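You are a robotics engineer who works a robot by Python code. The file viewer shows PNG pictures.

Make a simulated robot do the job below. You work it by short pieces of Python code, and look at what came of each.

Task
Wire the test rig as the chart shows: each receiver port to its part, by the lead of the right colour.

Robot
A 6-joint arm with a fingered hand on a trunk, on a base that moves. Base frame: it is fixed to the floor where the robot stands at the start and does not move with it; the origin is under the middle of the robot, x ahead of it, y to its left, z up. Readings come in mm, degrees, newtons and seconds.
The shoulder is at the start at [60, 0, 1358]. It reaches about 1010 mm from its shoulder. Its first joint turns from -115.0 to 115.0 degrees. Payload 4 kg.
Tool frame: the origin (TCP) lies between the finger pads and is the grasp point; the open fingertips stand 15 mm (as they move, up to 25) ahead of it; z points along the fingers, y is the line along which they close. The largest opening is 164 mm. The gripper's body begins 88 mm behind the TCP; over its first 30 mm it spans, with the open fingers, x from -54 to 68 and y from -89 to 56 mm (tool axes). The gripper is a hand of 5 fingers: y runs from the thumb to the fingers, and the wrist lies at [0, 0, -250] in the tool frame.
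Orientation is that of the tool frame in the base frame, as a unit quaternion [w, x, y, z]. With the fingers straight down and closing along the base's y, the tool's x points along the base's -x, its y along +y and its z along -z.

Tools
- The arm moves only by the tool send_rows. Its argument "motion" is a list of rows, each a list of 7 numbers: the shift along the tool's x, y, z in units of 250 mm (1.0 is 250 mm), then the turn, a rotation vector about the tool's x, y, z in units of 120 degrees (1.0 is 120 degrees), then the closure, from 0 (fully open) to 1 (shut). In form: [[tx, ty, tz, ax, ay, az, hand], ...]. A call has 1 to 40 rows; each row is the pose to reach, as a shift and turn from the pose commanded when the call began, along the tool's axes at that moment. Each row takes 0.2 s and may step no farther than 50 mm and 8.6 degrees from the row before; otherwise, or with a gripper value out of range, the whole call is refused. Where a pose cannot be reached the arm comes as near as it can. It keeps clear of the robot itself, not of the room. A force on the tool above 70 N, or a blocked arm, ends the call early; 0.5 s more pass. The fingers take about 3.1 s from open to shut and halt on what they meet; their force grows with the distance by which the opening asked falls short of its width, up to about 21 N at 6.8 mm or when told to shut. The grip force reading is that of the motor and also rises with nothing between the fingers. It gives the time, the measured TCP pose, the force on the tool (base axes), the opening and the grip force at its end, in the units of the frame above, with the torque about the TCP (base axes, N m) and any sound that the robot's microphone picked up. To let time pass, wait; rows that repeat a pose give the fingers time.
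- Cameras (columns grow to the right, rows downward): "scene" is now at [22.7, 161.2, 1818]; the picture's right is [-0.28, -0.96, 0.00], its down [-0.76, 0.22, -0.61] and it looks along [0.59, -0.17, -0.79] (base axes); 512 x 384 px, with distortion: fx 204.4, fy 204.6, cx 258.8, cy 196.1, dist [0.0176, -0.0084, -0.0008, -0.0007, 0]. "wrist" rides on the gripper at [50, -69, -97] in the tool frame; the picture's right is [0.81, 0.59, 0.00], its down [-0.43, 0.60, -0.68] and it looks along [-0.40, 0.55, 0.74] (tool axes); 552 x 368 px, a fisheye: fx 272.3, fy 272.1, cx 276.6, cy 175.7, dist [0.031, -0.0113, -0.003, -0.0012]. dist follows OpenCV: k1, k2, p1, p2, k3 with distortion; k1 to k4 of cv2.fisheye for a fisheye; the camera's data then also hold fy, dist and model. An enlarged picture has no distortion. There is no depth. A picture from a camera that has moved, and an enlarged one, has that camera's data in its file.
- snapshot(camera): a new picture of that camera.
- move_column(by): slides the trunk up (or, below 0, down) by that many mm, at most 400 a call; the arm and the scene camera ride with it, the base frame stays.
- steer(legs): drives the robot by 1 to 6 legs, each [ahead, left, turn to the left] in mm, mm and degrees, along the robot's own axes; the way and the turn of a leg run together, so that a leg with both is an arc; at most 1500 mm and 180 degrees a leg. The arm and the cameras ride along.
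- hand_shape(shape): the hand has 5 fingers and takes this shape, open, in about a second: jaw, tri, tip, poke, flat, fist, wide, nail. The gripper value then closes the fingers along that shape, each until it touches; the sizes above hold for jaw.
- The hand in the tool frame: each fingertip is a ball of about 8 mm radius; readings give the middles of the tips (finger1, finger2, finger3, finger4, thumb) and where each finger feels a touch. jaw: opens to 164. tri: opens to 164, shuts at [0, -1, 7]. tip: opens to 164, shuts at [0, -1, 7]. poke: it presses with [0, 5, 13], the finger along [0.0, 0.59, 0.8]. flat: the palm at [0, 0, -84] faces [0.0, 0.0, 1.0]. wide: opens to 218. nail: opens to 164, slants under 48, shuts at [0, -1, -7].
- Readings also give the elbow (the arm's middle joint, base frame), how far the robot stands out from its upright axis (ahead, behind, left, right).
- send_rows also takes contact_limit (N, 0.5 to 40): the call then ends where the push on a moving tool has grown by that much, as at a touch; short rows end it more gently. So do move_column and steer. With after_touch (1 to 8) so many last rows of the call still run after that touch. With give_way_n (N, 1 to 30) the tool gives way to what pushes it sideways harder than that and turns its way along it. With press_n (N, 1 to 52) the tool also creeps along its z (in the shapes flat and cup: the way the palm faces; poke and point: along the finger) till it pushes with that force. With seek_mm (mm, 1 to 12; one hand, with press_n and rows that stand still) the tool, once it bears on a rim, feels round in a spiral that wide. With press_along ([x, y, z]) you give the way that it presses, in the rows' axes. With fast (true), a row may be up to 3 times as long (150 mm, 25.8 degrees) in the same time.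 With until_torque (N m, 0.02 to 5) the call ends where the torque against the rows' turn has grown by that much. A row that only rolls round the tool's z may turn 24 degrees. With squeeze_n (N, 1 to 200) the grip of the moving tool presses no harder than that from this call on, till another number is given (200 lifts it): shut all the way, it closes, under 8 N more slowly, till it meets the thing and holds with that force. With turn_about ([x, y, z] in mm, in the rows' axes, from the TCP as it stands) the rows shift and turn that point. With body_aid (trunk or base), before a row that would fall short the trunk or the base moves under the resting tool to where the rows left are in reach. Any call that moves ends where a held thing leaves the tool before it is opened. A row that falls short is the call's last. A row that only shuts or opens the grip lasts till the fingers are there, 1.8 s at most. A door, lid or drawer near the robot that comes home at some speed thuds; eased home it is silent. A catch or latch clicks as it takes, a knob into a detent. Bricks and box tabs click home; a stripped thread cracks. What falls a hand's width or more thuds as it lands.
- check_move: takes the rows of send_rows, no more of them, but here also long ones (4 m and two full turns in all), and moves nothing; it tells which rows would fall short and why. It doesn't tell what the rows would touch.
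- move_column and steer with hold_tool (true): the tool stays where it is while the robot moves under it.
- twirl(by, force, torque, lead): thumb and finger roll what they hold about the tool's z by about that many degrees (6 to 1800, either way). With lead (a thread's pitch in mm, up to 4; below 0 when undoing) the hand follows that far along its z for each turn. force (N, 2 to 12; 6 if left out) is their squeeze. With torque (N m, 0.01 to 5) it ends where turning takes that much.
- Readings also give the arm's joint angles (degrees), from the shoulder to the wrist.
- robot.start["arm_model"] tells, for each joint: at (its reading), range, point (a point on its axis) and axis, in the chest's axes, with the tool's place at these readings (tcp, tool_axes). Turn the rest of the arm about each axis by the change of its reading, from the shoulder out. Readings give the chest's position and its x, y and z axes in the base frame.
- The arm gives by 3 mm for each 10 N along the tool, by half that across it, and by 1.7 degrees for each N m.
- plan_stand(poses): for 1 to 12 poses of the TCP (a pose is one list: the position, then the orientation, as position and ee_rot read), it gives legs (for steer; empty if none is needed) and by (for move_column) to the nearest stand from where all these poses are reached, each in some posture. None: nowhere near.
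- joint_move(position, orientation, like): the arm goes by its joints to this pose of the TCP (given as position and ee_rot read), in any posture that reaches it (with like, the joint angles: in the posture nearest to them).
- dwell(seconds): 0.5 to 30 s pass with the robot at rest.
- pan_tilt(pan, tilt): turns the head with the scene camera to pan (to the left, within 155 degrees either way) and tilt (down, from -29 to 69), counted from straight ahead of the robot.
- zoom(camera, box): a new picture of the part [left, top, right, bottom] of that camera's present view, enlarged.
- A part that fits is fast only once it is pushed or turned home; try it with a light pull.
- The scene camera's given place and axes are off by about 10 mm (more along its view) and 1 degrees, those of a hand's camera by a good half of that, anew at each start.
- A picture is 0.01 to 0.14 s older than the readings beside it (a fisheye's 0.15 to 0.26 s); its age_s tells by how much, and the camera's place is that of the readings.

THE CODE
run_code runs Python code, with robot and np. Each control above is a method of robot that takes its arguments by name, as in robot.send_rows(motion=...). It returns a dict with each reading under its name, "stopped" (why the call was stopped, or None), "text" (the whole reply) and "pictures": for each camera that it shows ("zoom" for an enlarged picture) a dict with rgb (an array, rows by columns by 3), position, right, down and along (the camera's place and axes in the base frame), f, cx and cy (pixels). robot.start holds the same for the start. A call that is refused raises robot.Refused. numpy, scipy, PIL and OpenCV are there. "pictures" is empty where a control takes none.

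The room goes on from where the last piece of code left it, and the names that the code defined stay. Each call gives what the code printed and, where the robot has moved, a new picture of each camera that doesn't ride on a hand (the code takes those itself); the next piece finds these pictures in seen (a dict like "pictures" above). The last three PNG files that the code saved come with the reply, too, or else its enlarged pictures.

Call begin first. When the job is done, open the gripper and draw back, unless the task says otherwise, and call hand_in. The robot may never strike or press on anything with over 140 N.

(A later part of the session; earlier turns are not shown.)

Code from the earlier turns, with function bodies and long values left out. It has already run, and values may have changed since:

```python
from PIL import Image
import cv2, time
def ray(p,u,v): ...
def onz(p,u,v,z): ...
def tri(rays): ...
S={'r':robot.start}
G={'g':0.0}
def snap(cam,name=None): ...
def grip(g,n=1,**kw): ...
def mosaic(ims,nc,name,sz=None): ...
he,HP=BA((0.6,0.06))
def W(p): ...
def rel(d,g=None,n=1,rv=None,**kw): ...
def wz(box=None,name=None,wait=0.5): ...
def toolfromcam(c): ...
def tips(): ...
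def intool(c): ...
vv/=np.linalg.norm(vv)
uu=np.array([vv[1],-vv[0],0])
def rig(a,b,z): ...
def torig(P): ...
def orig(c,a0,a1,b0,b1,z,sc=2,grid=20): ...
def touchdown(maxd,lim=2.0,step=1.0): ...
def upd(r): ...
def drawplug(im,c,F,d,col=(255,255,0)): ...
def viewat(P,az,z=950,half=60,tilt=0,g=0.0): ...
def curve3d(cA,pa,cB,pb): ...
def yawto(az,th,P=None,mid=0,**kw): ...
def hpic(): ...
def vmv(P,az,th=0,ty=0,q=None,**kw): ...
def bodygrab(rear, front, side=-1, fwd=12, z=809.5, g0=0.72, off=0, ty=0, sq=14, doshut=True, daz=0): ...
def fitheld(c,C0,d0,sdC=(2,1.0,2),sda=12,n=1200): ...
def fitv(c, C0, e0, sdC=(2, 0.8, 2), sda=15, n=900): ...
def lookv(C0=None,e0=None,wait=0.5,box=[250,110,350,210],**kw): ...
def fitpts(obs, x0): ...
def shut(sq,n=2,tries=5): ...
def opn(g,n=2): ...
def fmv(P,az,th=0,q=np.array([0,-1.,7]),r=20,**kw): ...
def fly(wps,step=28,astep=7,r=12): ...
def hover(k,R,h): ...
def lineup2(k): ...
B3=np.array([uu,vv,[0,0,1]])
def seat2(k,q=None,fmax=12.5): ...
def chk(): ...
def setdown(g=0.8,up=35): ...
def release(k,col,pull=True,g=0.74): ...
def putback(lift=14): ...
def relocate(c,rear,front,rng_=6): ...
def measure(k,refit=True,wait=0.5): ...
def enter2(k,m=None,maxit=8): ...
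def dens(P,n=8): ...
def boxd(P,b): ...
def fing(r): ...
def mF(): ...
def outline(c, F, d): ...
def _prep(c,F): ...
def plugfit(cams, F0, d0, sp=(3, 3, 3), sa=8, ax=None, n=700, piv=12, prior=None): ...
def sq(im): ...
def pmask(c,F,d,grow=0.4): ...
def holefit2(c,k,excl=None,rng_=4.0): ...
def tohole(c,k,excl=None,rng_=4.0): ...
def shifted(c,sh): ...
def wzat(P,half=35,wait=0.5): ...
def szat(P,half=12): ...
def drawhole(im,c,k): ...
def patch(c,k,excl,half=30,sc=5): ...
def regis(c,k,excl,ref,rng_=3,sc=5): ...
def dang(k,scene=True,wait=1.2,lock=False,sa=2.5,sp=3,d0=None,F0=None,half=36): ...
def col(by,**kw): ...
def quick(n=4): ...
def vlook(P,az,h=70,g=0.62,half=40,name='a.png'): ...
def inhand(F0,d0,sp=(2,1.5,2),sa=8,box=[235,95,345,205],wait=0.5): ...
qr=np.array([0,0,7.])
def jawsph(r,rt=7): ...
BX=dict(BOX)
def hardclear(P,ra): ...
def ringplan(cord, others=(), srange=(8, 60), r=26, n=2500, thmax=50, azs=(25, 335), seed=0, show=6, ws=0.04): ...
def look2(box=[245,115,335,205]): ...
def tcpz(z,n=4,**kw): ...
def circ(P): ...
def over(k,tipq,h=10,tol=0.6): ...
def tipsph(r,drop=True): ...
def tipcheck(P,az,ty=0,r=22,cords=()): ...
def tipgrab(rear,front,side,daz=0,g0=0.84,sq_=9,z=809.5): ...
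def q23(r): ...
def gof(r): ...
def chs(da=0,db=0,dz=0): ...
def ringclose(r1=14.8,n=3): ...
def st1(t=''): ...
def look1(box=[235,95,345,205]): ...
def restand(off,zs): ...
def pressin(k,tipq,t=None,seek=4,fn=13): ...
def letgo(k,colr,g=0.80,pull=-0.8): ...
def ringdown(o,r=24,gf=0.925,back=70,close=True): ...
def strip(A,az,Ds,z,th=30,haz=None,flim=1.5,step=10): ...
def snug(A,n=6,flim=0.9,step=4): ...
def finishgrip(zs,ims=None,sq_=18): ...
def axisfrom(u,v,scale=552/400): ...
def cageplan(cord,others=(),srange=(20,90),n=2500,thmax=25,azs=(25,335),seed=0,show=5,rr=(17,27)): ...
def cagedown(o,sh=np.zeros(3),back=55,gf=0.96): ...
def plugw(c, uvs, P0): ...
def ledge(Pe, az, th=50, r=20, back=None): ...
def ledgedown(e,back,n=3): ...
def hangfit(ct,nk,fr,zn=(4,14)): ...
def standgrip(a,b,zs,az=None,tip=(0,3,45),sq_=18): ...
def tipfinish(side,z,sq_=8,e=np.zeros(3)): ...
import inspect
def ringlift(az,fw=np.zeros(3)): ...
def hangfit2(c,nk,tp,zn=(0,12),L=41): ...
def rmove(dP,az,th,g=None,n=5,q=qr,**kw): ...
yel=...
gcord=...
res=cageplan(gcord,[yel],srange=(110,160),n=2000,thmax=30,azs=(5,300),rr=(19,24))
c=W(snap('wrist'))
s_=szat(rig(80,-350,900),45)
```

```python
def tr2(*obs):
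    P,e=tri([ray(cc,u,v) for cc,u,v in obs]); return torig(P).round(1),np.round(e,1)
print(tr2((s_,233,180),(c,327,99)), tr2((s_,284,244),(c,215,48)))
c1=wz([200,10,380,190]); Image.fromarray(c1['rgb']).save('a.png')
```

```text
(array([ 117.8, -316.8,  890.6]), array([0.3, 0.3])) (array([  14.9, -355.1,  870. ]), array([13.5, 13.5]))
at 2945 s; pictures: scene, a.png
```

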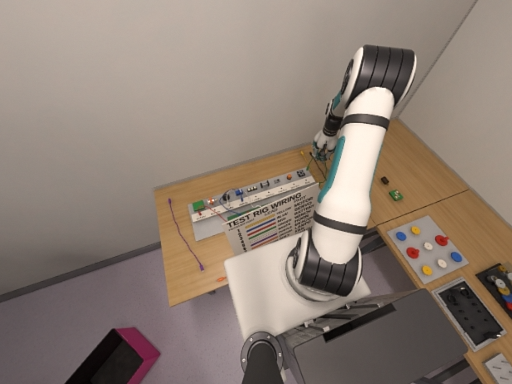

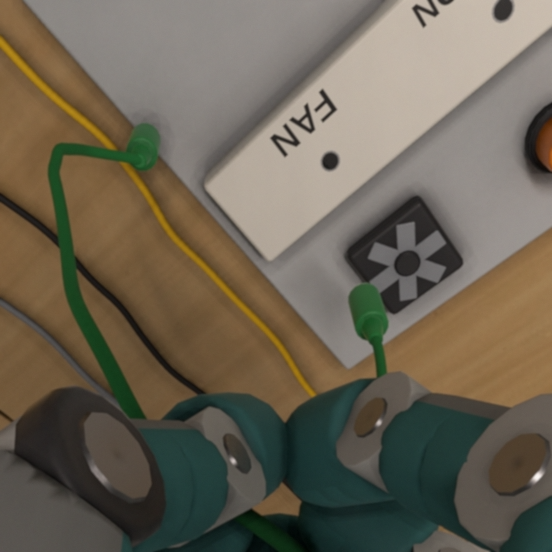

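```python
for P in [(60,-345,1045),(50,-520,1045),(50,-570,1005),(48,-450,1000),(48,-335,1002)]:
    for tr in range(2):
        r=vmv(rig(*P),175,0,0,qr,step=14)
        if not r['stopped']: break
upd(robot.dwell(seconds=3)); c=wz([180,0,400,220]); s_=szat(rig(80,-350,860),35)
Image.fromarray(c['rgb']).save('a.png'); print(S['heard'])
```

```text
None
at 2960 s; pictures: scene, b.png, a.png
```

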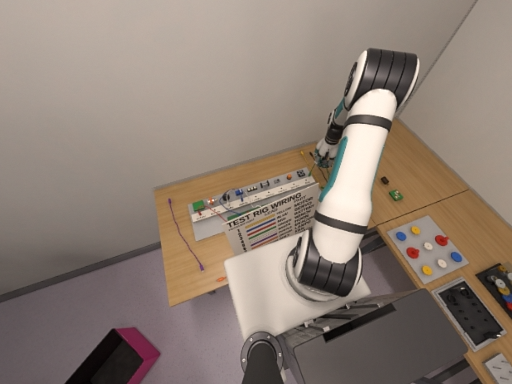

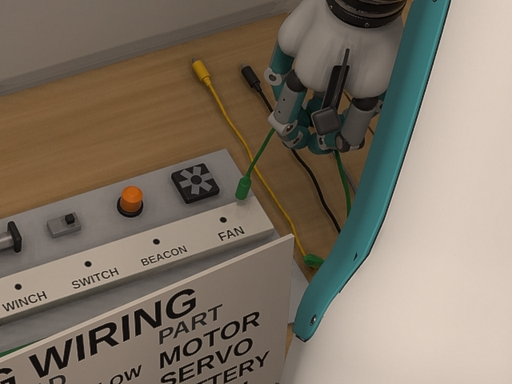

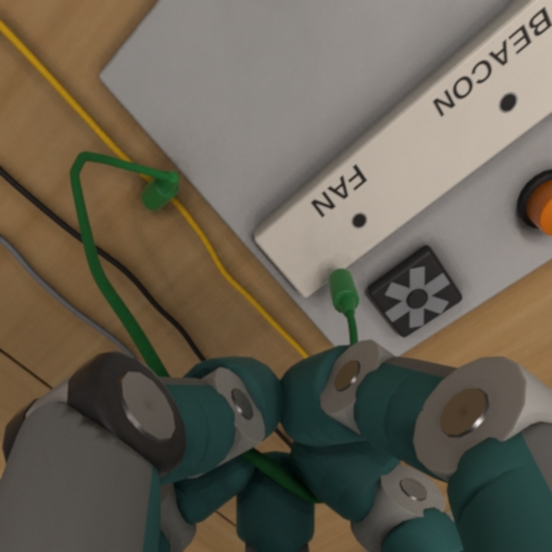

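```python
print(tr2((s_,243.5,187),(c,343,288)))
s2=szat(rig(95,-322,860),9); c2=wzat(rig(95,-322,860),25); mosaic([sq(s2['rgb']),c2['rgb']],2,'a.png',(552,552)); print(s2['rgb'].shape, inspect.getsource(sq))
```

```text
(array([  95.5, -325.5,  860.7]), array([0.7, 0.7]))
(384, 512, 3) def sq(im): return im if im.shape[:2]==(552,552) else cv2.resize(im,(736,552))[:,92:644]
at 2960 s; pictures: scene, b.png, a.png
```

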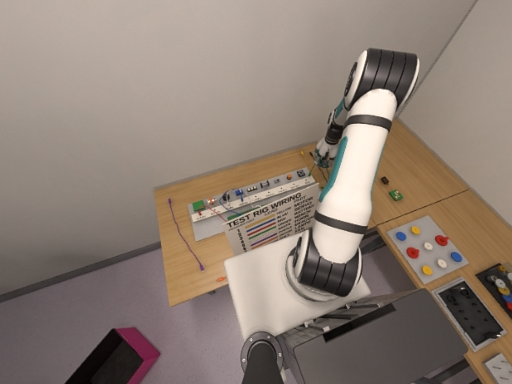

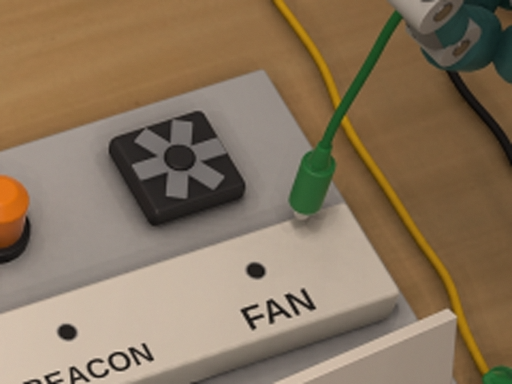

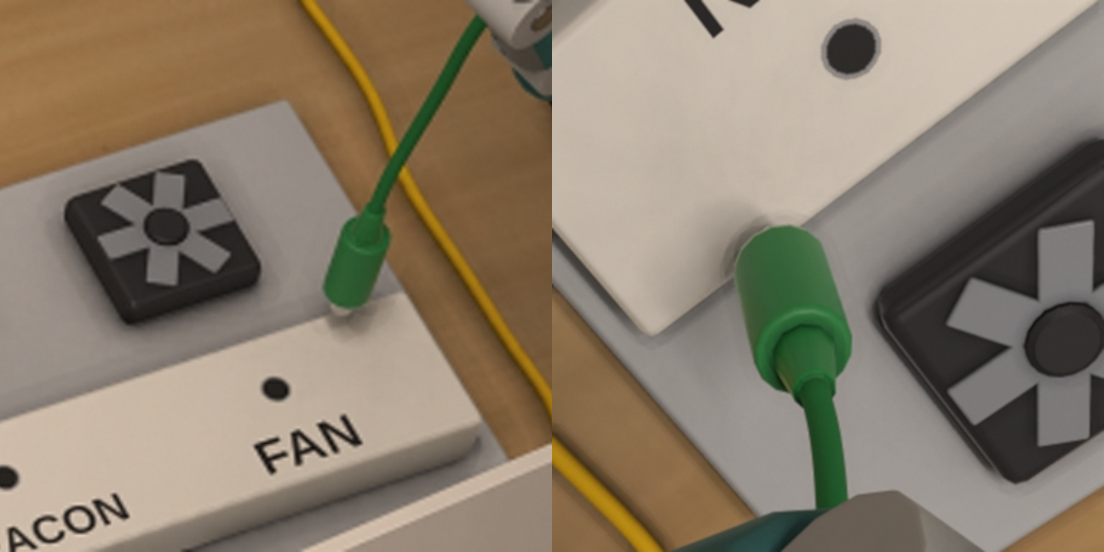

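```python
ims=[]
for P in [(46,-335,988.5),(31,-337,982),(8,-339,967),(-15,-342,948)]:
    for tr in range(2):
        r=vmv(rig(*P),175,0,0,qr,step=6)
        if not r['stopped']: break
    ims.append(sq(szat(rig(80,-325,845),10)['rgb']))
c2=wzat(rig(75,-325,835),35); mosaic(ims+[c2['rgb']],5,'a.png',(330,330))
```

```text
at 2967 s; pictures: scene, b.png, a.png
```

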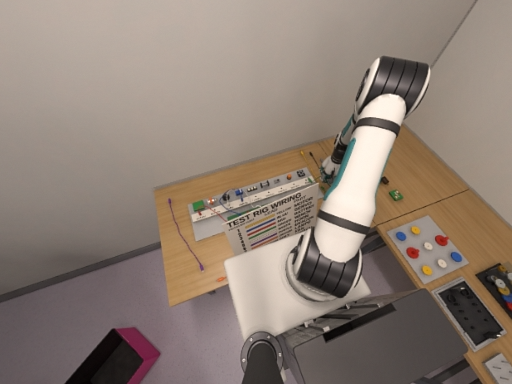

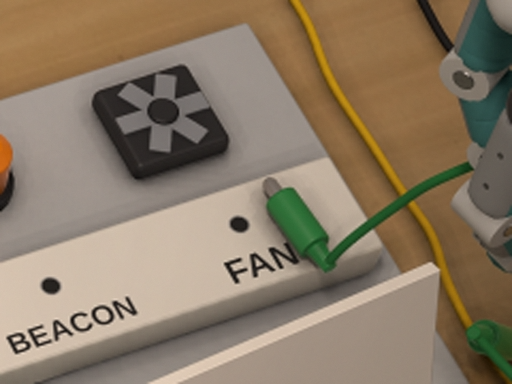

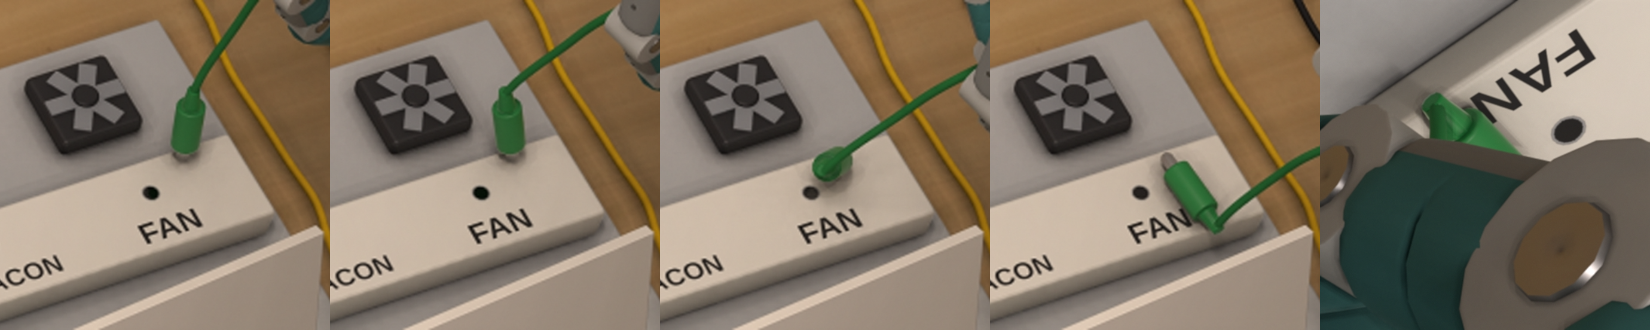

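```python
ims=[]
for P in [(-38,-345,922),(-58,-348,893),(-70,-350,862),(-75,-351,838)]:
    for tr in range(2):
        r=vmv(rig(*P),175,0,0,qr,step=6)
        if not r['stopped']: break
    ims.append(sq(szat(rig(70,-325,835),10)['rgb']))
c2=W(snap('wrist')); mosaic(ims,4,'a.png',(400,400)); Image.fromarray(c2['rgb']).save('c.png')
```

```text
at 2974 s; pictures: scene, b.png, a.png, c.png
```

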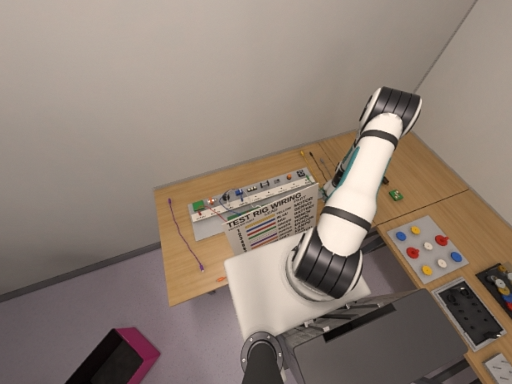

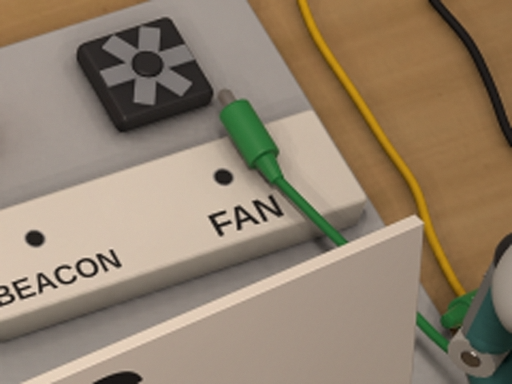

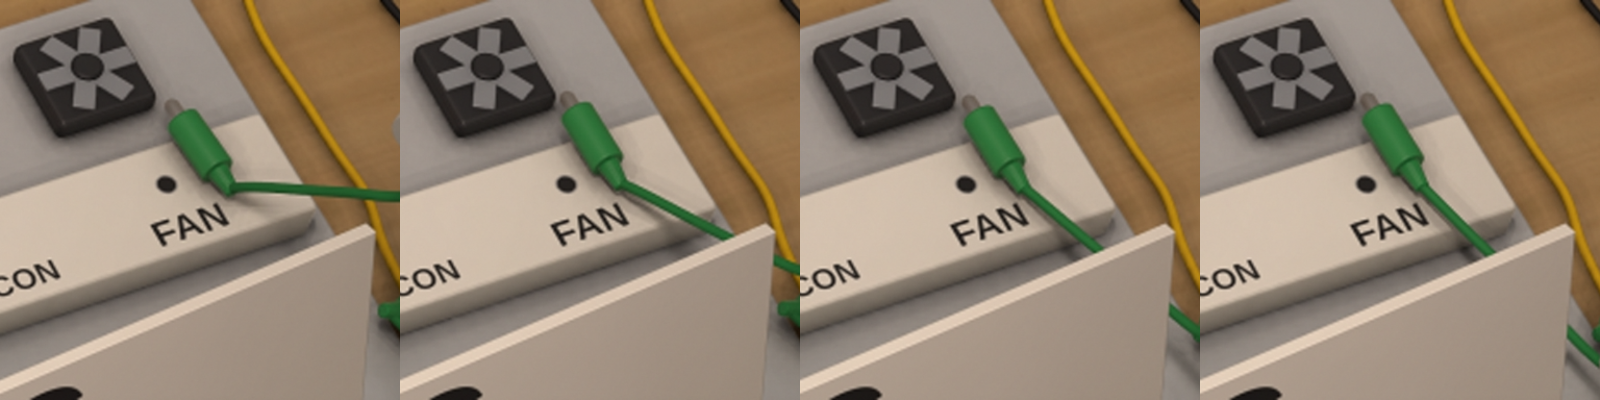

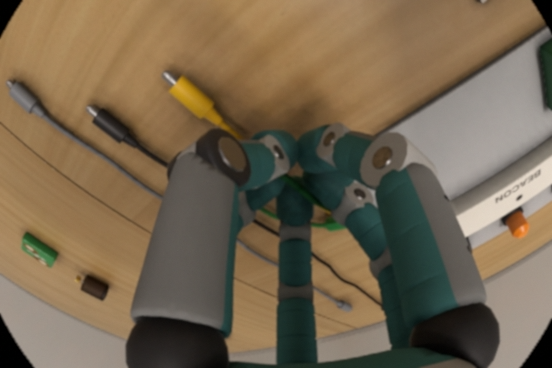

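```python
s_=szat(rig(70,-325,835),10)
hoff=torig(onz(s_,223,177,825.8))-torig(HP['FAN']); print(hoff, torig(onz(s_,274,180,831.8))-hoff)
ims=[]
for P in [(-85,-352,826),(-97,-354,820)]:
    r=vmv(rig(*P),175,0,0,qr,step=4)
s_=szat(rig(70,-325,835),10)
```

```text
[ 0.16 -0.96  0.  ] [  75.33 -317.68  831.8 ]
at 2977 s; pictures: scene, b.png
```

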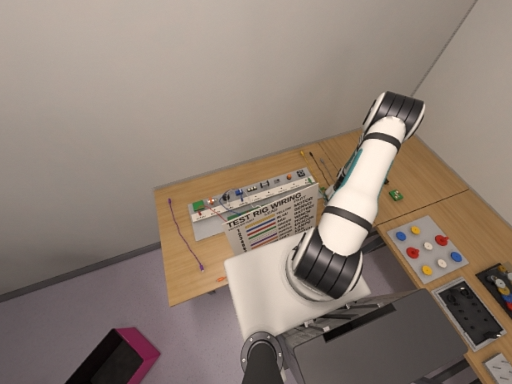

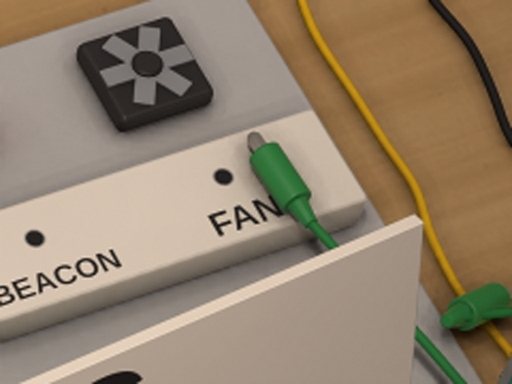

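```python
nk=torig(onz(s_,311,223,831.8))-hoff; print(nk, torig(onz(s_,254,138,831.8))-hoff)
da=np.clip(50.5-nk[0],-8,0); print(da)
rel(uu*da+vv*da*0.2,n=4); s1=szat(rig(70,-325,835),10)
opn(gof(24),3); upd(robot.dwell(seconds=1)); c0=wz([200,50,400,250]); rel([0,0,40],n=6); c1=wz([200,50,400,250]); s_=szat(rig(70,-325,835),10)
mosaic([sq(s1['rgb']),c0['rgb'],c1['rgb'],sq(s_['rgb'])],4,'a.png',(400,400))
```

```text
[  53.74 -321.34  831.8 ] [  94.61 -319.5   831.8 ]
-3.23776090266054
at 2983 s; pictures: scene, b.png, a.png
```

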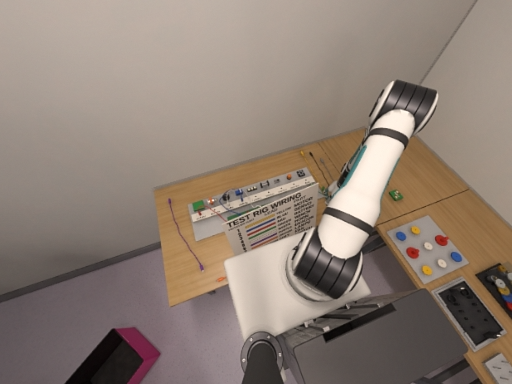

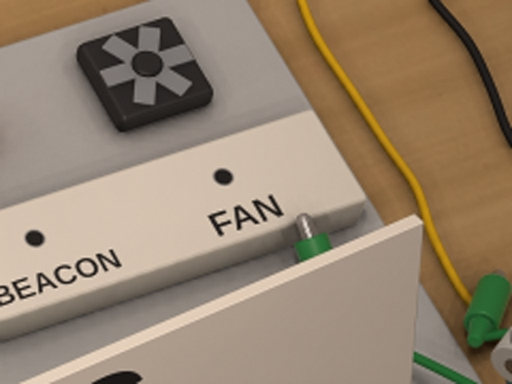

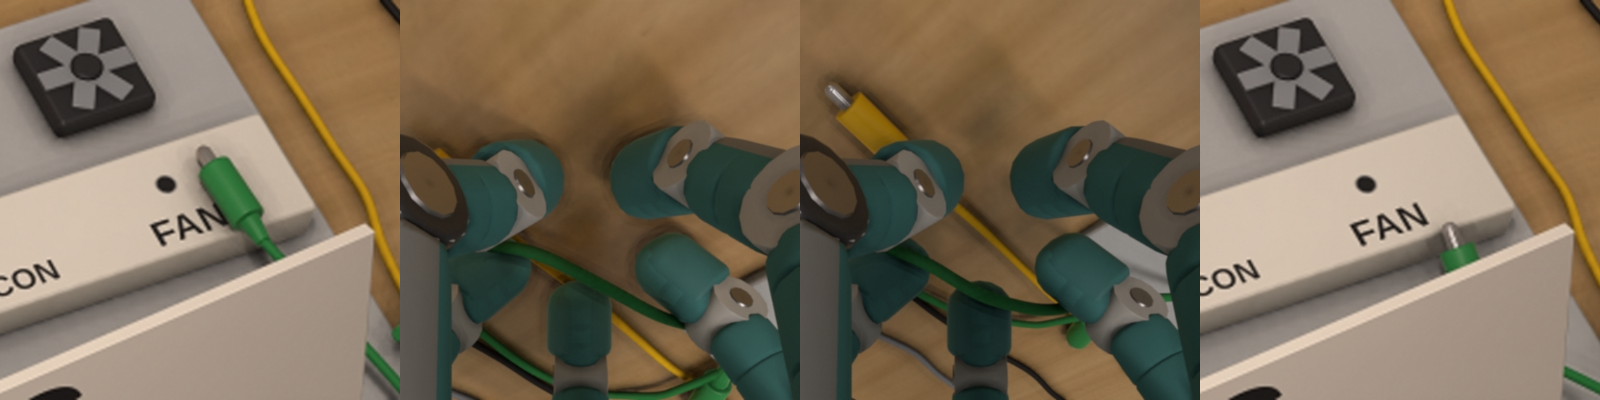

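```python
upd(robot.send_rows(motion=[[0,0,0,0,0,0,float(g)] for g in np.linspace(G['g'],0.945,4)[1:]],squeeze_n=3)); G['g']=0.945; st1()
for P in [(-70,-350,915),(-30,-342,965),(10,-338,1005),(44,-335,1005)]:
    for tr in range(2):
        r=vmv(rig(*P),175,0,0,qr,step=10)
        if not r['stopped']: break
upd(robot.dwell(seconds=2.5)); c=wz([180,0,400,220]); s_=szat(rig(90,-330,860),14)
Image.fromarray(c['rgb']).save('a.png'); print(S['heard'])
```

```text
None 11.9 3.5 None [[7.3, 9.9, 5.9], [0.7, -12.3, 6.0]]
None
at 2995 s; pictures: scene, b.png, a.png
```

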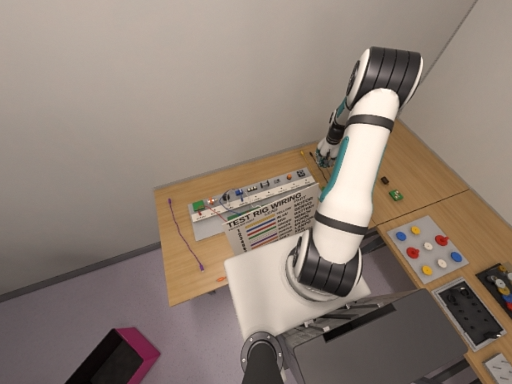

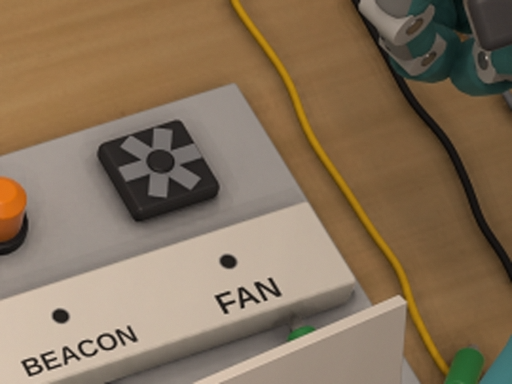

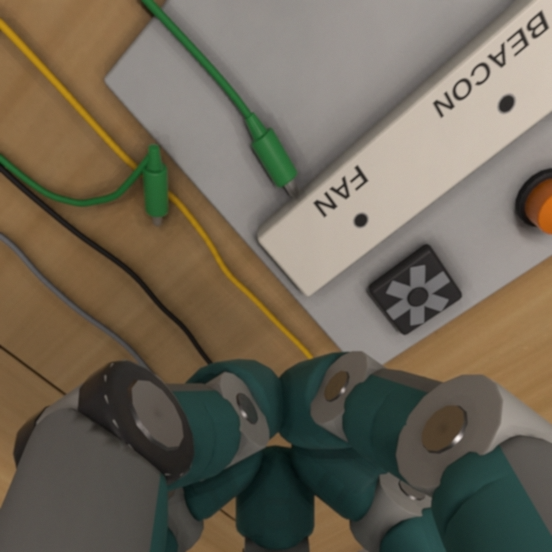

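```python
opn(0.0); yawto(270,0,rig(30,-330,960)); c1=viewat(rig(-10,-370,808),270,z=960,half=100)
im1=orig(c1,-160,100,-500,-240,809,2.6,20)
mosaic([cv2.resize(c1['rgb'],(676,676)),im1[:676,:676]],2,'b.png')
rear,front=relocate(c1,(25,-325),(49,-325),rng_=7)
```

```text
found [  29.51 -320.47] [  53.29 -323.73] 33
at 3003 s; pictures: scene, b.png, a.png
```

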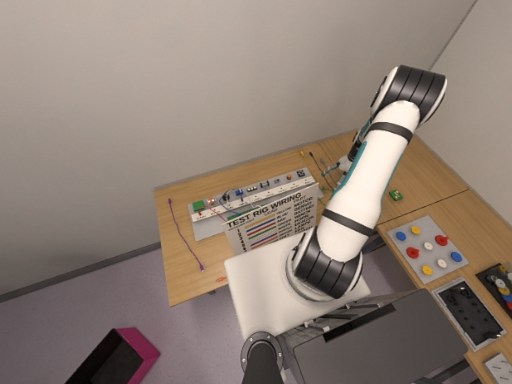

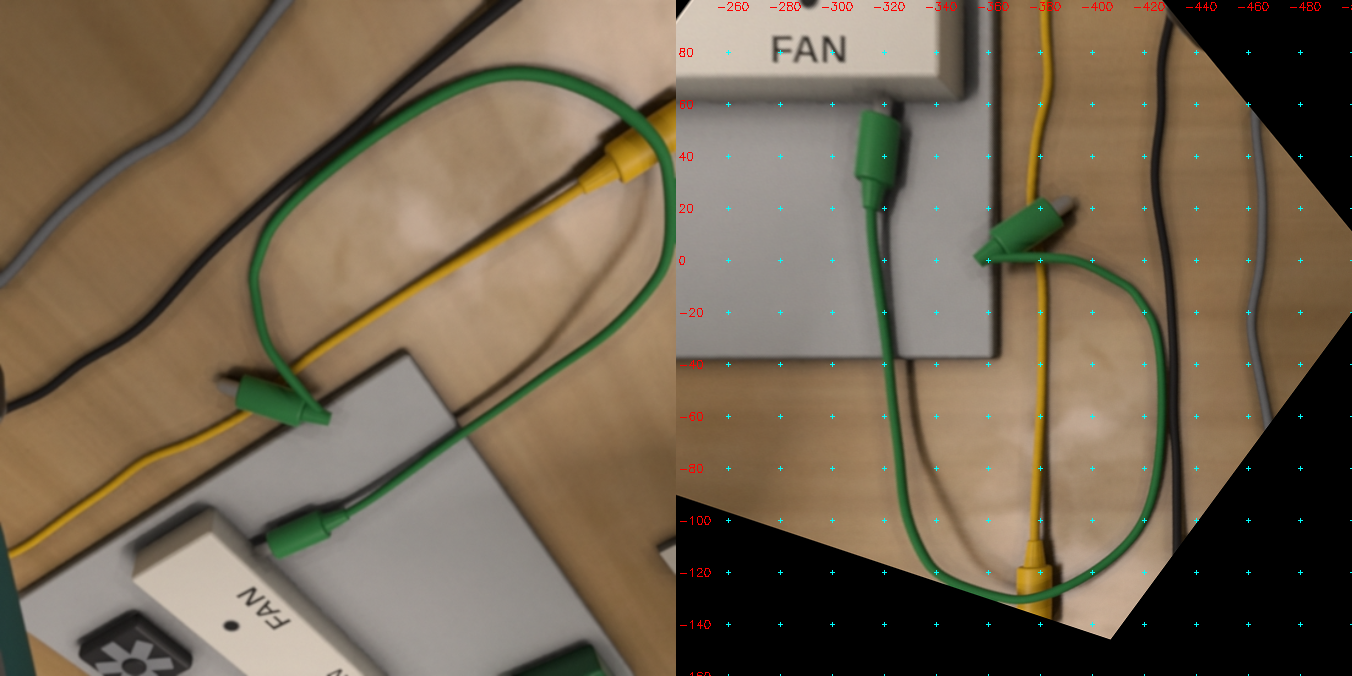

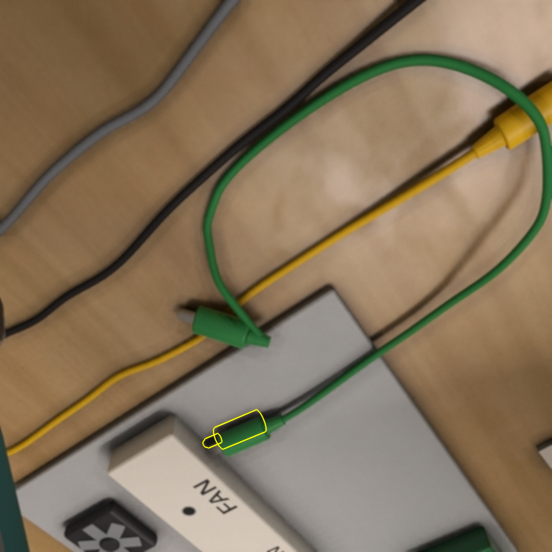

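```python
cA=viewat(rig(-10,-320,815),290,z=935,half=80)
yawto(110,0,rig(10,-330,960)); cB=viewat(rig(-10,-320,815),110,z=935,half=80)
print(torig(cA['position']),torig(cB['position']))
mosaic([cA['rgb'],cB['rgb']],2,'a.png')
```

```text
[ -37.01 -441.49 1033.38] [  18.55 -198.59 1033.94]
at 3014 s; pictures: scene, a.png
```

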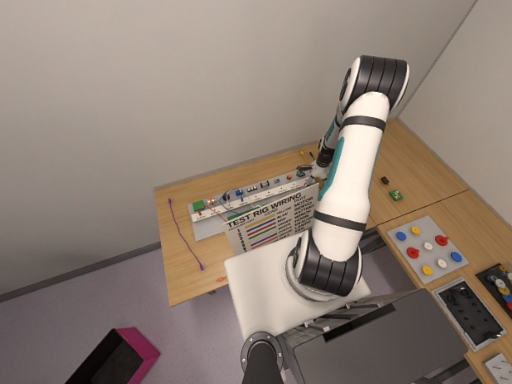

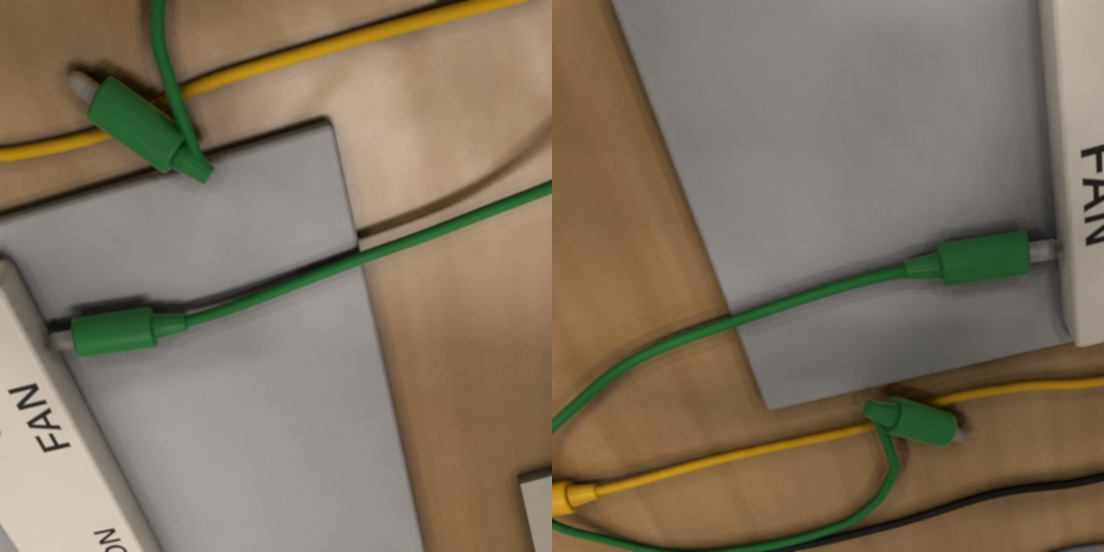

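```python
print('tip',tr2((cA,50,341),(cB,503,249)),'neck',tr2((cA,186,321),(cB,355,270)))
pa=[(190,320),(230,307),(275,289),(320,272),(365,257),(410,240),(455,223),(500,207),(545,191)]
pb=[(355,270),(310,279),(260,294),(215,309),(180,321),(140,335),(100,352),(60,376),(25,403),(0,428)]
cv3=curve3d(cA,pa,cB,pb); print(cv3.round(1))
```

```text
tip (array([  59.1, -322.2,  814.9]), array([0.3, 0.3])) neck (array([  17.4, -317.1,  814.6]), array([0.3, 0.3]))
[[  15.9 -317.1  814.6    0. ]
 [   3.2 -317.2  813.3    0.1]
 [ -11.1 -318.6  812.1    0.1]
 [ -25.1 -319.9  811.5    0.1]
 [ -38.4 -321.1  811.6    0. ]
 [ -51.6 -322.6  811.3    0. ]
 [ -64.3 -324.4  811.8    0.1]
 [ -76.3 -327.   814.4    0.1]
 [ -87.5 -330.   818.1    0.1]]
at 3014 s; pictures: none, as the robot has not moved
```

```python
yawto(263,0,rig(30,-325,930)); upd(robot.hand_shape(shape='tip')); G['g']=0.0
grip(0.85,3); qt=np.array([0,-1.5,7.]); Pt=rig(32.5,-319,813)
print(tipcheck((32.5,-319,813),263,0,20,[cv3[:,:3]]))
vmv(Pt+[0,0,50],263,0,0,qt); vmv(Pt+[0,0,18],263,0,0,qt)
c0=wz([200,60,400,260]); p,R=toolfromcam(c0); print(torig(p+R@qt))
F,d,inl=plugfit([c0,cA,cB],rig(50.1,-321.1,814.8),rig(59,-322.2,814.8)-rig(17.4,-317.1,814.8),sp=(2,2,2),sa=5); print(torig(F-12*d),B3@d,inl)
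Image.fromarray(drawplug(c0['rgb'].copy(),c0,F,d)).save('a.png')
e=F-18*d-(p+R@qt); e[2]=0; print(B3@e)
```

```text
{'outer': np.float64(6.0), 'cord': [2.4], 'tips': [[-81.0, -339.0, 828.0], [138.0, -366.0, 828.0]]}
[  31.74 -317.4   829.99]
[  39.16 -319.54  814.6 ] [ 0.99 -0.12  0.01] 74
[ 1.46 -1.44  0.  ]
at 3027 s; pictures: scene, a.png
```

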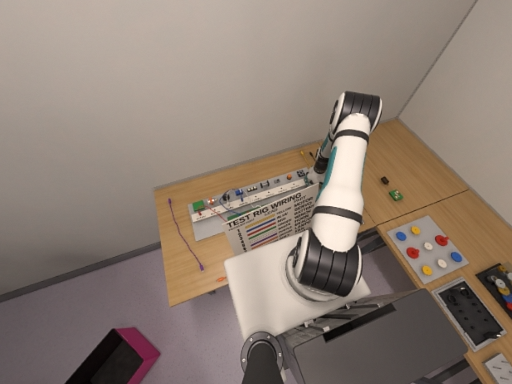

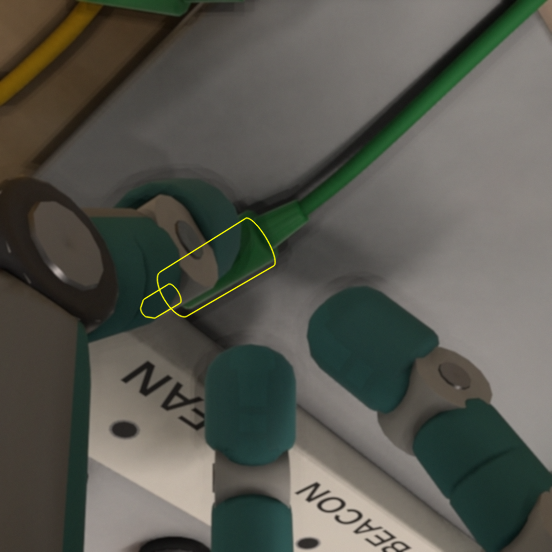

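```python
BX['plate']=(-36,182,-357,357,808)
tipfinish(+1,815,9,e+uu*1.5)
```

```text
True [836. 821. 819. 836. 819.] [None, None, [-21.9, 23.9, 2.6], None, None]
again [821.7 821.1 820.5] [None, None, [-22.9, 23.7, 4.5], None, None]
Traceback (most recent call last):
  File "code446", line 2, in <module>
    tipfinish(+1,815,9,e+uu*1.5)
    ~~~~~~~~~^^^^^^^^^^^^^^^^^^^
  File "code388", line 6, in tipfinish
    if tz.mean()>z+1.8: Image.fromarray(im0).save('a.png'); raise RuntimeError('tips too high')
                                                            ^^^^^^^^^^^^^^^^^^^^^^^^^^^^^^^^^^^
RuntimeError: tips too high
at 3031 s; pictures: scene, a.png
```

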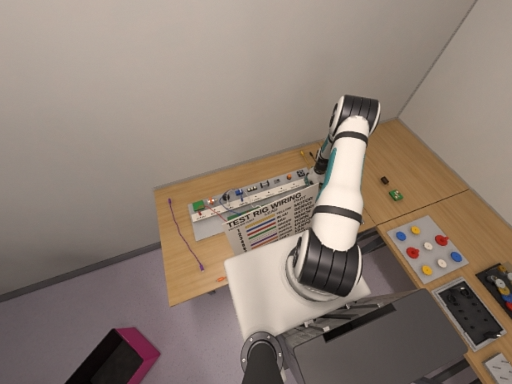

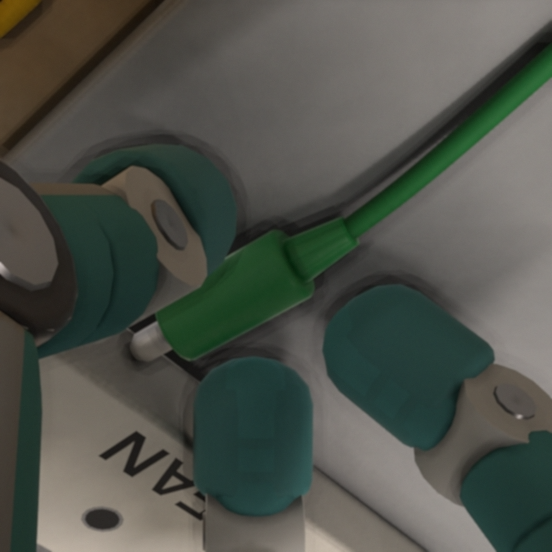

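```python
rel(-uu*3.5+[0,0,1],n=2); s=touchdown(8,2.0); tz=tips()[[1,2,4],2]; print(tz,S['r'].get('touch'))
if tz.mean()>817.5: s=touchdown(4,2.0); tz=tips()[[1,2,4],2]; print(tz,S['r'].get('touch'))
assert tz.mean()<817.5
im0=wz([220,80,380,240],wait=0)['rgb']; rel([0,0,0.4]); shut(9); c1=wz([235,95,345,205]); rel(-uu*3+[0,0,3],n=2); r=rel([0,0,25],n=5); im=inhand([-16,-1,8],[-1,0,0]); st1()
mosaic([im0,c1['rgb'],im],3,'a.png',(460,460))
```

```text
[819.97 820.06 818.84] [None, None, [-24.8, 25.8, 1.9], None, None]
[817.7 816.9 816.5] [None, None, [-23.8, 26.2, 1.8], None, None]
shut gap 4.6 ff 5.5 f2 [6.  7.6 5.7] f3 [-7.2  8.3  7.1]
[None, None, None, None, [-0.1, -4.4, 10.0]] [0.31 0.03 2.8 ]
in hand: centre [-3.6 -1.6 10.4] pitch -9.0 d [-0.98 -0.14 -0.15] inl 8 gap 0.2 ff 9.0
 None 0.2 9.0 None [[6.2, 4.8, 9.4], [-1.0, -3.7, 5.8]]
at 3043 s; pictures: scene, a.png
```

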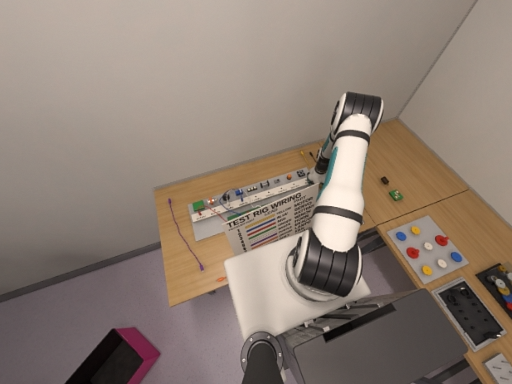

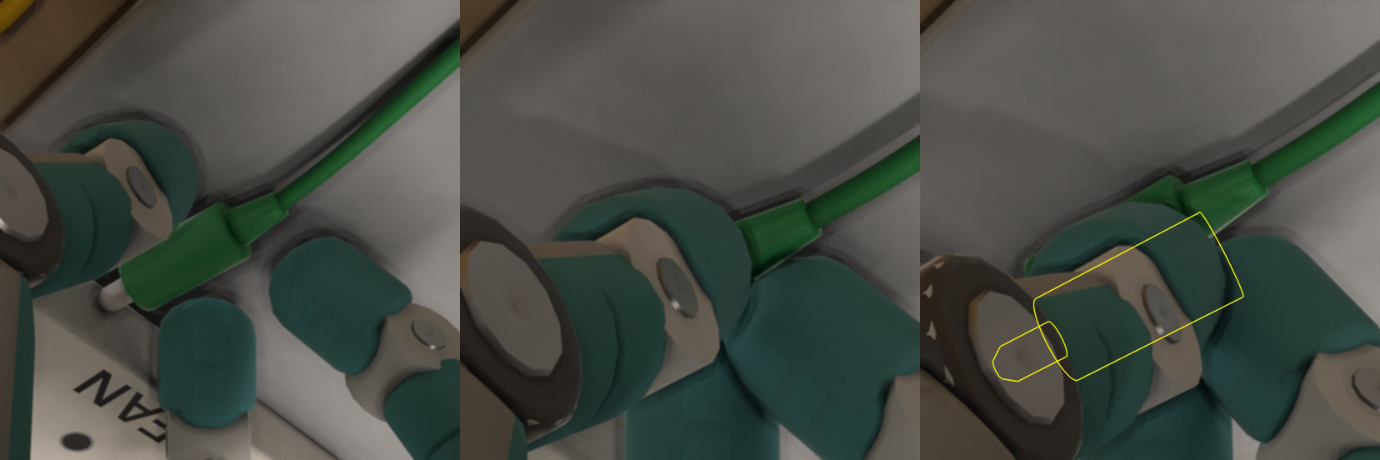

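```python
opn(0.862,3); 
for tr in range(2):
    if not vmv(rig(33.5,-319,832),280,0,0,qt)['stopped']: break
c0=wz([200,60,400,260]); p,R=toolfromcam(c0); print(torig(p+R@qt))
F,d,inl=plugfit([c0],F,d,sp=(2,2,0.3),sa=5); print(torig(F-12*d),B3@d,inl)
im0=drawplug(c0['rgb'].copy(),c0,F,d)
e=F-17*d-(p+R@qt); e[2]=0; print(B3@e); assert np.linalg.norm(e)<6
rel(e+[0,0,-8],n=2); s=touchdown(14,2.0); tz=tips()[[1,2,4],2]; print(torig(tips())[[1,2,4]].round(1),S['r'].get('touch'))
mosaic([im0,wz([220,80,380,240],wait=0)['rgb']],2,'a.png')
```

```text
[  34.1  -318.54  831.08]
[  35.26 -321.52  814.59] [ 0.98 -0.13  0.14] 12
[-3.74 -2.32  0.  ]
[[  13.7 -309.3  815.4]
 [  36.7 -304.2  816.2]
 [  31.3 -339.7  816.7]] None
at 3049 s; pictures: scene, a.png
```

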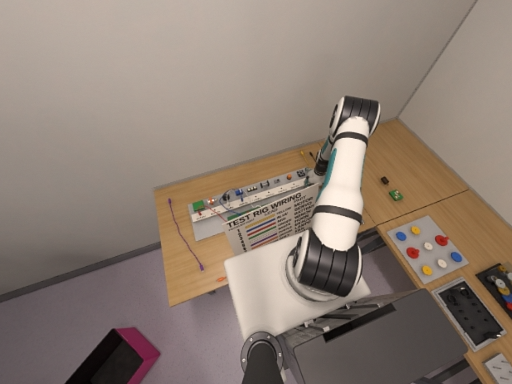

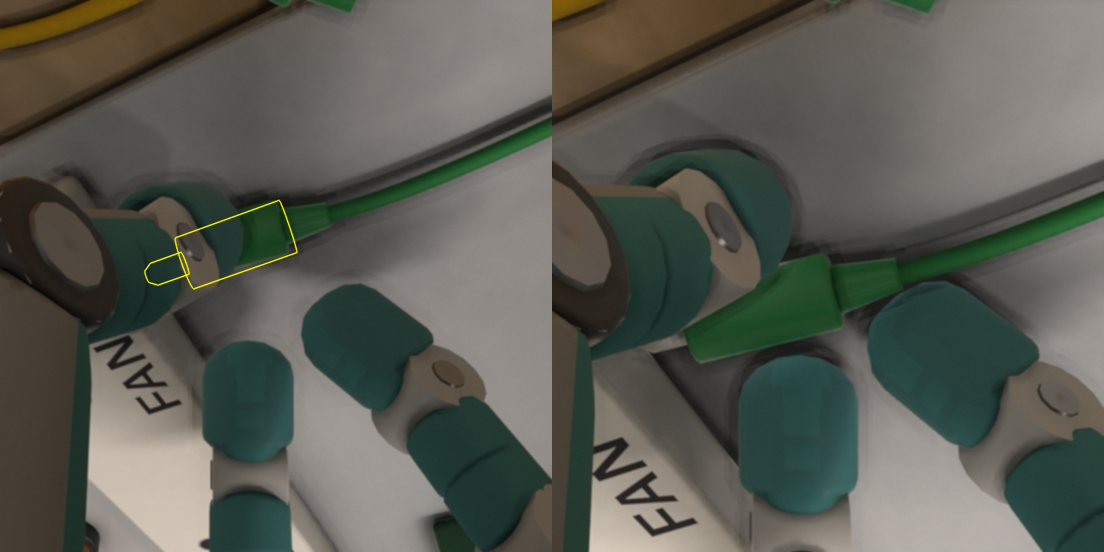

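```python
rel(uu*6.0+vv*(-0.8)+[0,0,0.2],g=0.895,n=4); print(mF(),S['r'].get('touch'),torig(tips())[[1,2,4]].round(1)); im0=wz([220,80,380,240],wait=0)['rgb']
shut(9); c1=wz([235,95,345,205]); st1()
if S['r']['finger_gap']>6:
    rel(-uu*2+[0,0,3],n=2); r=rel([0,0,25],n=5); im=inhand([-16,-1,8],[-1,0,0]); st1(); mosaic([im0,c1['rgb'],im],3,'a.png',(460,460))
else: mosaic([im0,c1['rgb']],2,'a.png')
```

```text
[-2.41  0.65  1.99] [None, [7.6, 5.6, 8.4], None, None, [-0.5, -6.5, 7.7]] [[  25.2 -310.8  817.7]
 [  40.4 -310.3  818.8]
 [  37.7 -333.4  819. ]]
shut gap 15.3 ff 5.5 f2 [ 6.3 11.1  5.1] f3 [-6.9  8.6  4.8]
[None, [6.9, 6.5, 9.2], None, None, [-0.4, -7.5, 7.2]] [-1.04 -0.07  2.7 ]
 None 15.3 4.9 [None, [7.1, 6.1, 8.0], None, None, [-1.1, -7.1, 7.9]] [[6.3, 11.1, 5.1], [-0.2, -12.2, 3.7]]
in hand: centre [-3.7  1.3  8.1] pitch -6.0 d [-1.   -0.02 -0.1 ] inl 7 gap 0.1 ff 9.4
 None 0.1 9.4 [None, [3.5, 2.3, 11.5], None, None, None] [[6.1, 4.2, 10.5], [0.7, -7.5, 7.4]]
at 3057 s; pictures: scene, a.png
```

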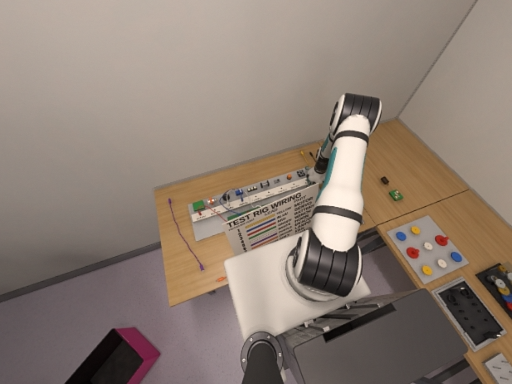

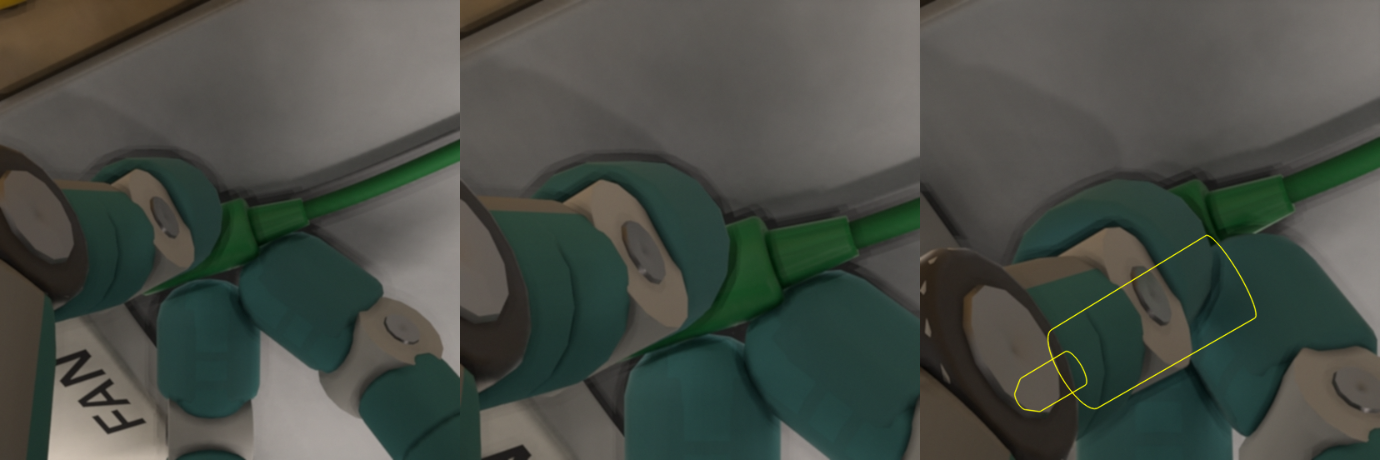

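```python
print(torig(tips())[[1,2,4]].round(1),mF())
opn(0.945,2); rel([0,0,3],n=2); 
vmv(rig(35,-321.5,830),263,0,0,qt); c0=wz([220,80,380,240]); s=touchdown(10,2.0); print(torig(tips())[[1,2,4]].round(1),mF(),S['r'].get('touch'))
c1=wz([220,80,380,240]); mosaic([c0['rgb'],c1['rgb']],2,'a.png')
```

```text
[[  26.4 -317.9  823. ]
 [  39.6 -313.9  824.2]
 [  33.8 -328.5  826.1]] [0.16 0.32 3.22]
[[  26.5 -311.8  822.1]
 [  42.4 -313.9  820.9]
 [  32.3 -334.4  820.7]] [-0.1  -0.03  0.33] None
at 3065 s; pictures: scene, a.png
```

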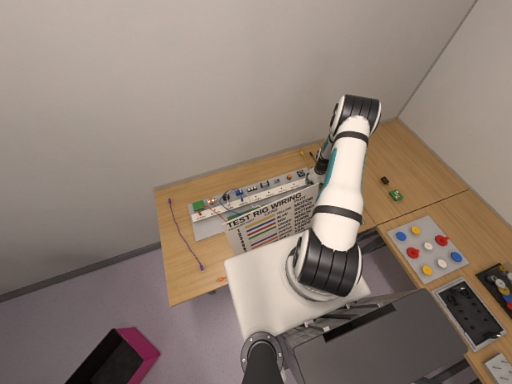

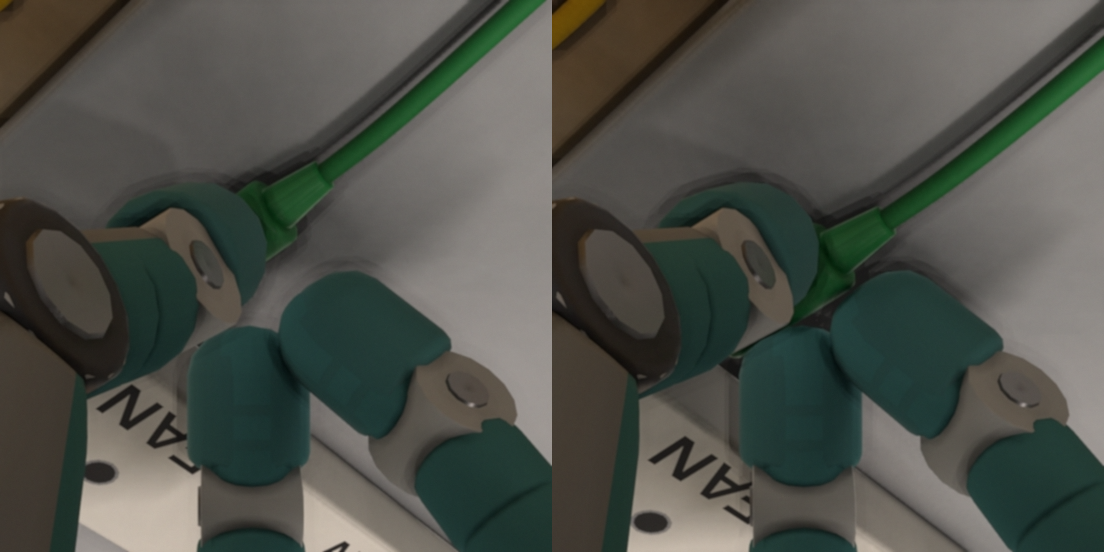

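```python
rel([0,0,-2.5],n=3); print(torig(tips())[[1,2,4]].round(1),mF(),S['r'].get('touch'))
if not S['r'].get('touch') or mF()[2]<1.2: rel([0,0,-1.2],n=2); print(torig(tips())[[1,2,4]].round(1),mF(),S['r'].get('touch'))
c0=wz([220,80,380,240],wait=0)
for tr in range(2):
    r=rel(-uu*11+vv*1.2,n=6)
print(torig(tips())[[1,2,4]].round(1),mF(),S['r'].get('touch')); c1=wz([220,80,380,240],wait=0); mosaic([c0['rgb'],c1['rgb']],2,'a.png')
```

```text
[[  26.8 -310.4  820.2]
 [  42.4 -312.5  818.5]
 [  32.6 -333.   818.8]] [-0.33  0.85  3.03] [None, None, [-6.4, 5.9, 10.1], None, [0.0, -7.1, 10.6]]
[[   4.  -307.5  818.9]
 [  18.1 -309.5  818.1]
 [   7.9 -330.2  818.5]] [0.35 0.04 1.13] [None, [2.2, 7.3, 8.9], [-5.3, 5.5, 8.8], None, [-0.8, -5.5, 9.6]]
at 3070 s; pictures: scene, a.png
```

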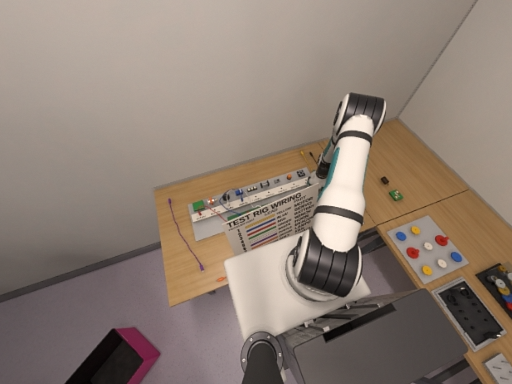

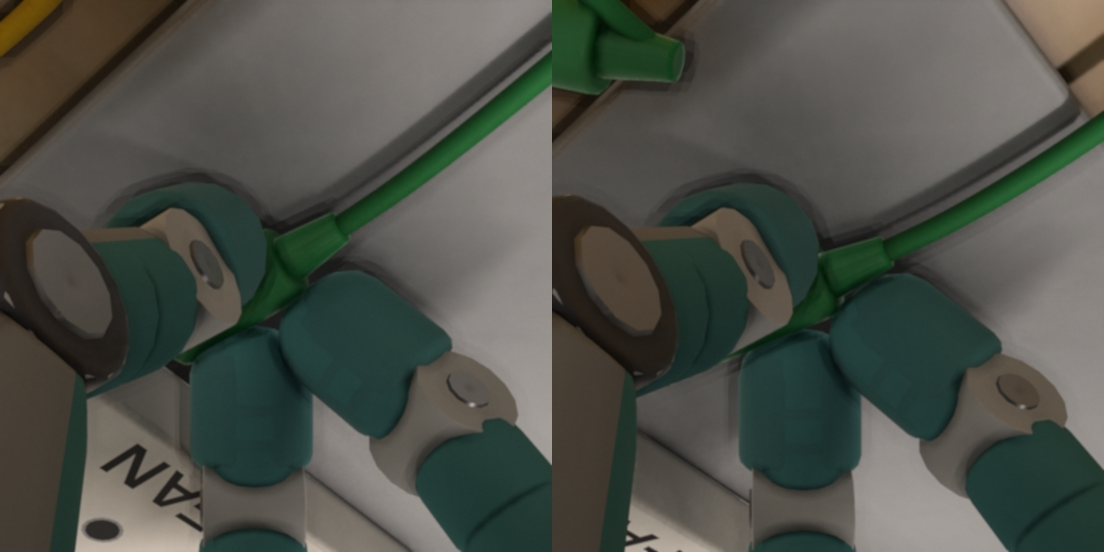

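```python
opn(0.865,3); rel(uu*5.0-vv*0.6+[0,0,0.5],n=2); s=touchdown(6,2.0); print(torig(tips())[[1,2,4]].round(1),mF(),S['r'].get('touch'))
c0=wz([220,80,380,240]); ct=intool(c0); F,d,inl=plugfit([ct],np.array([-13,-1,9.]),[-1,0,0],sp=(4,3,0.7),sa=8); print(F-12*d,d,inl)
Image.fromarray(drawplug(c0['rgb'].copy(),ct,F,d)).save('a.png')
```

```text
[[   6.6 -302.   815.4]
 [  29.  -304.4  815.9]
 [  13.7 -337.2  815.2]] [-0.09 -0.17  0.58] [None, None, None, None, [0.3, -19.6, 16.6]]
[-0.47 -1.75  6.93] [-1.   -0.04 -0.  ] 23
at 3075 s; pictures: scene, a.png
```

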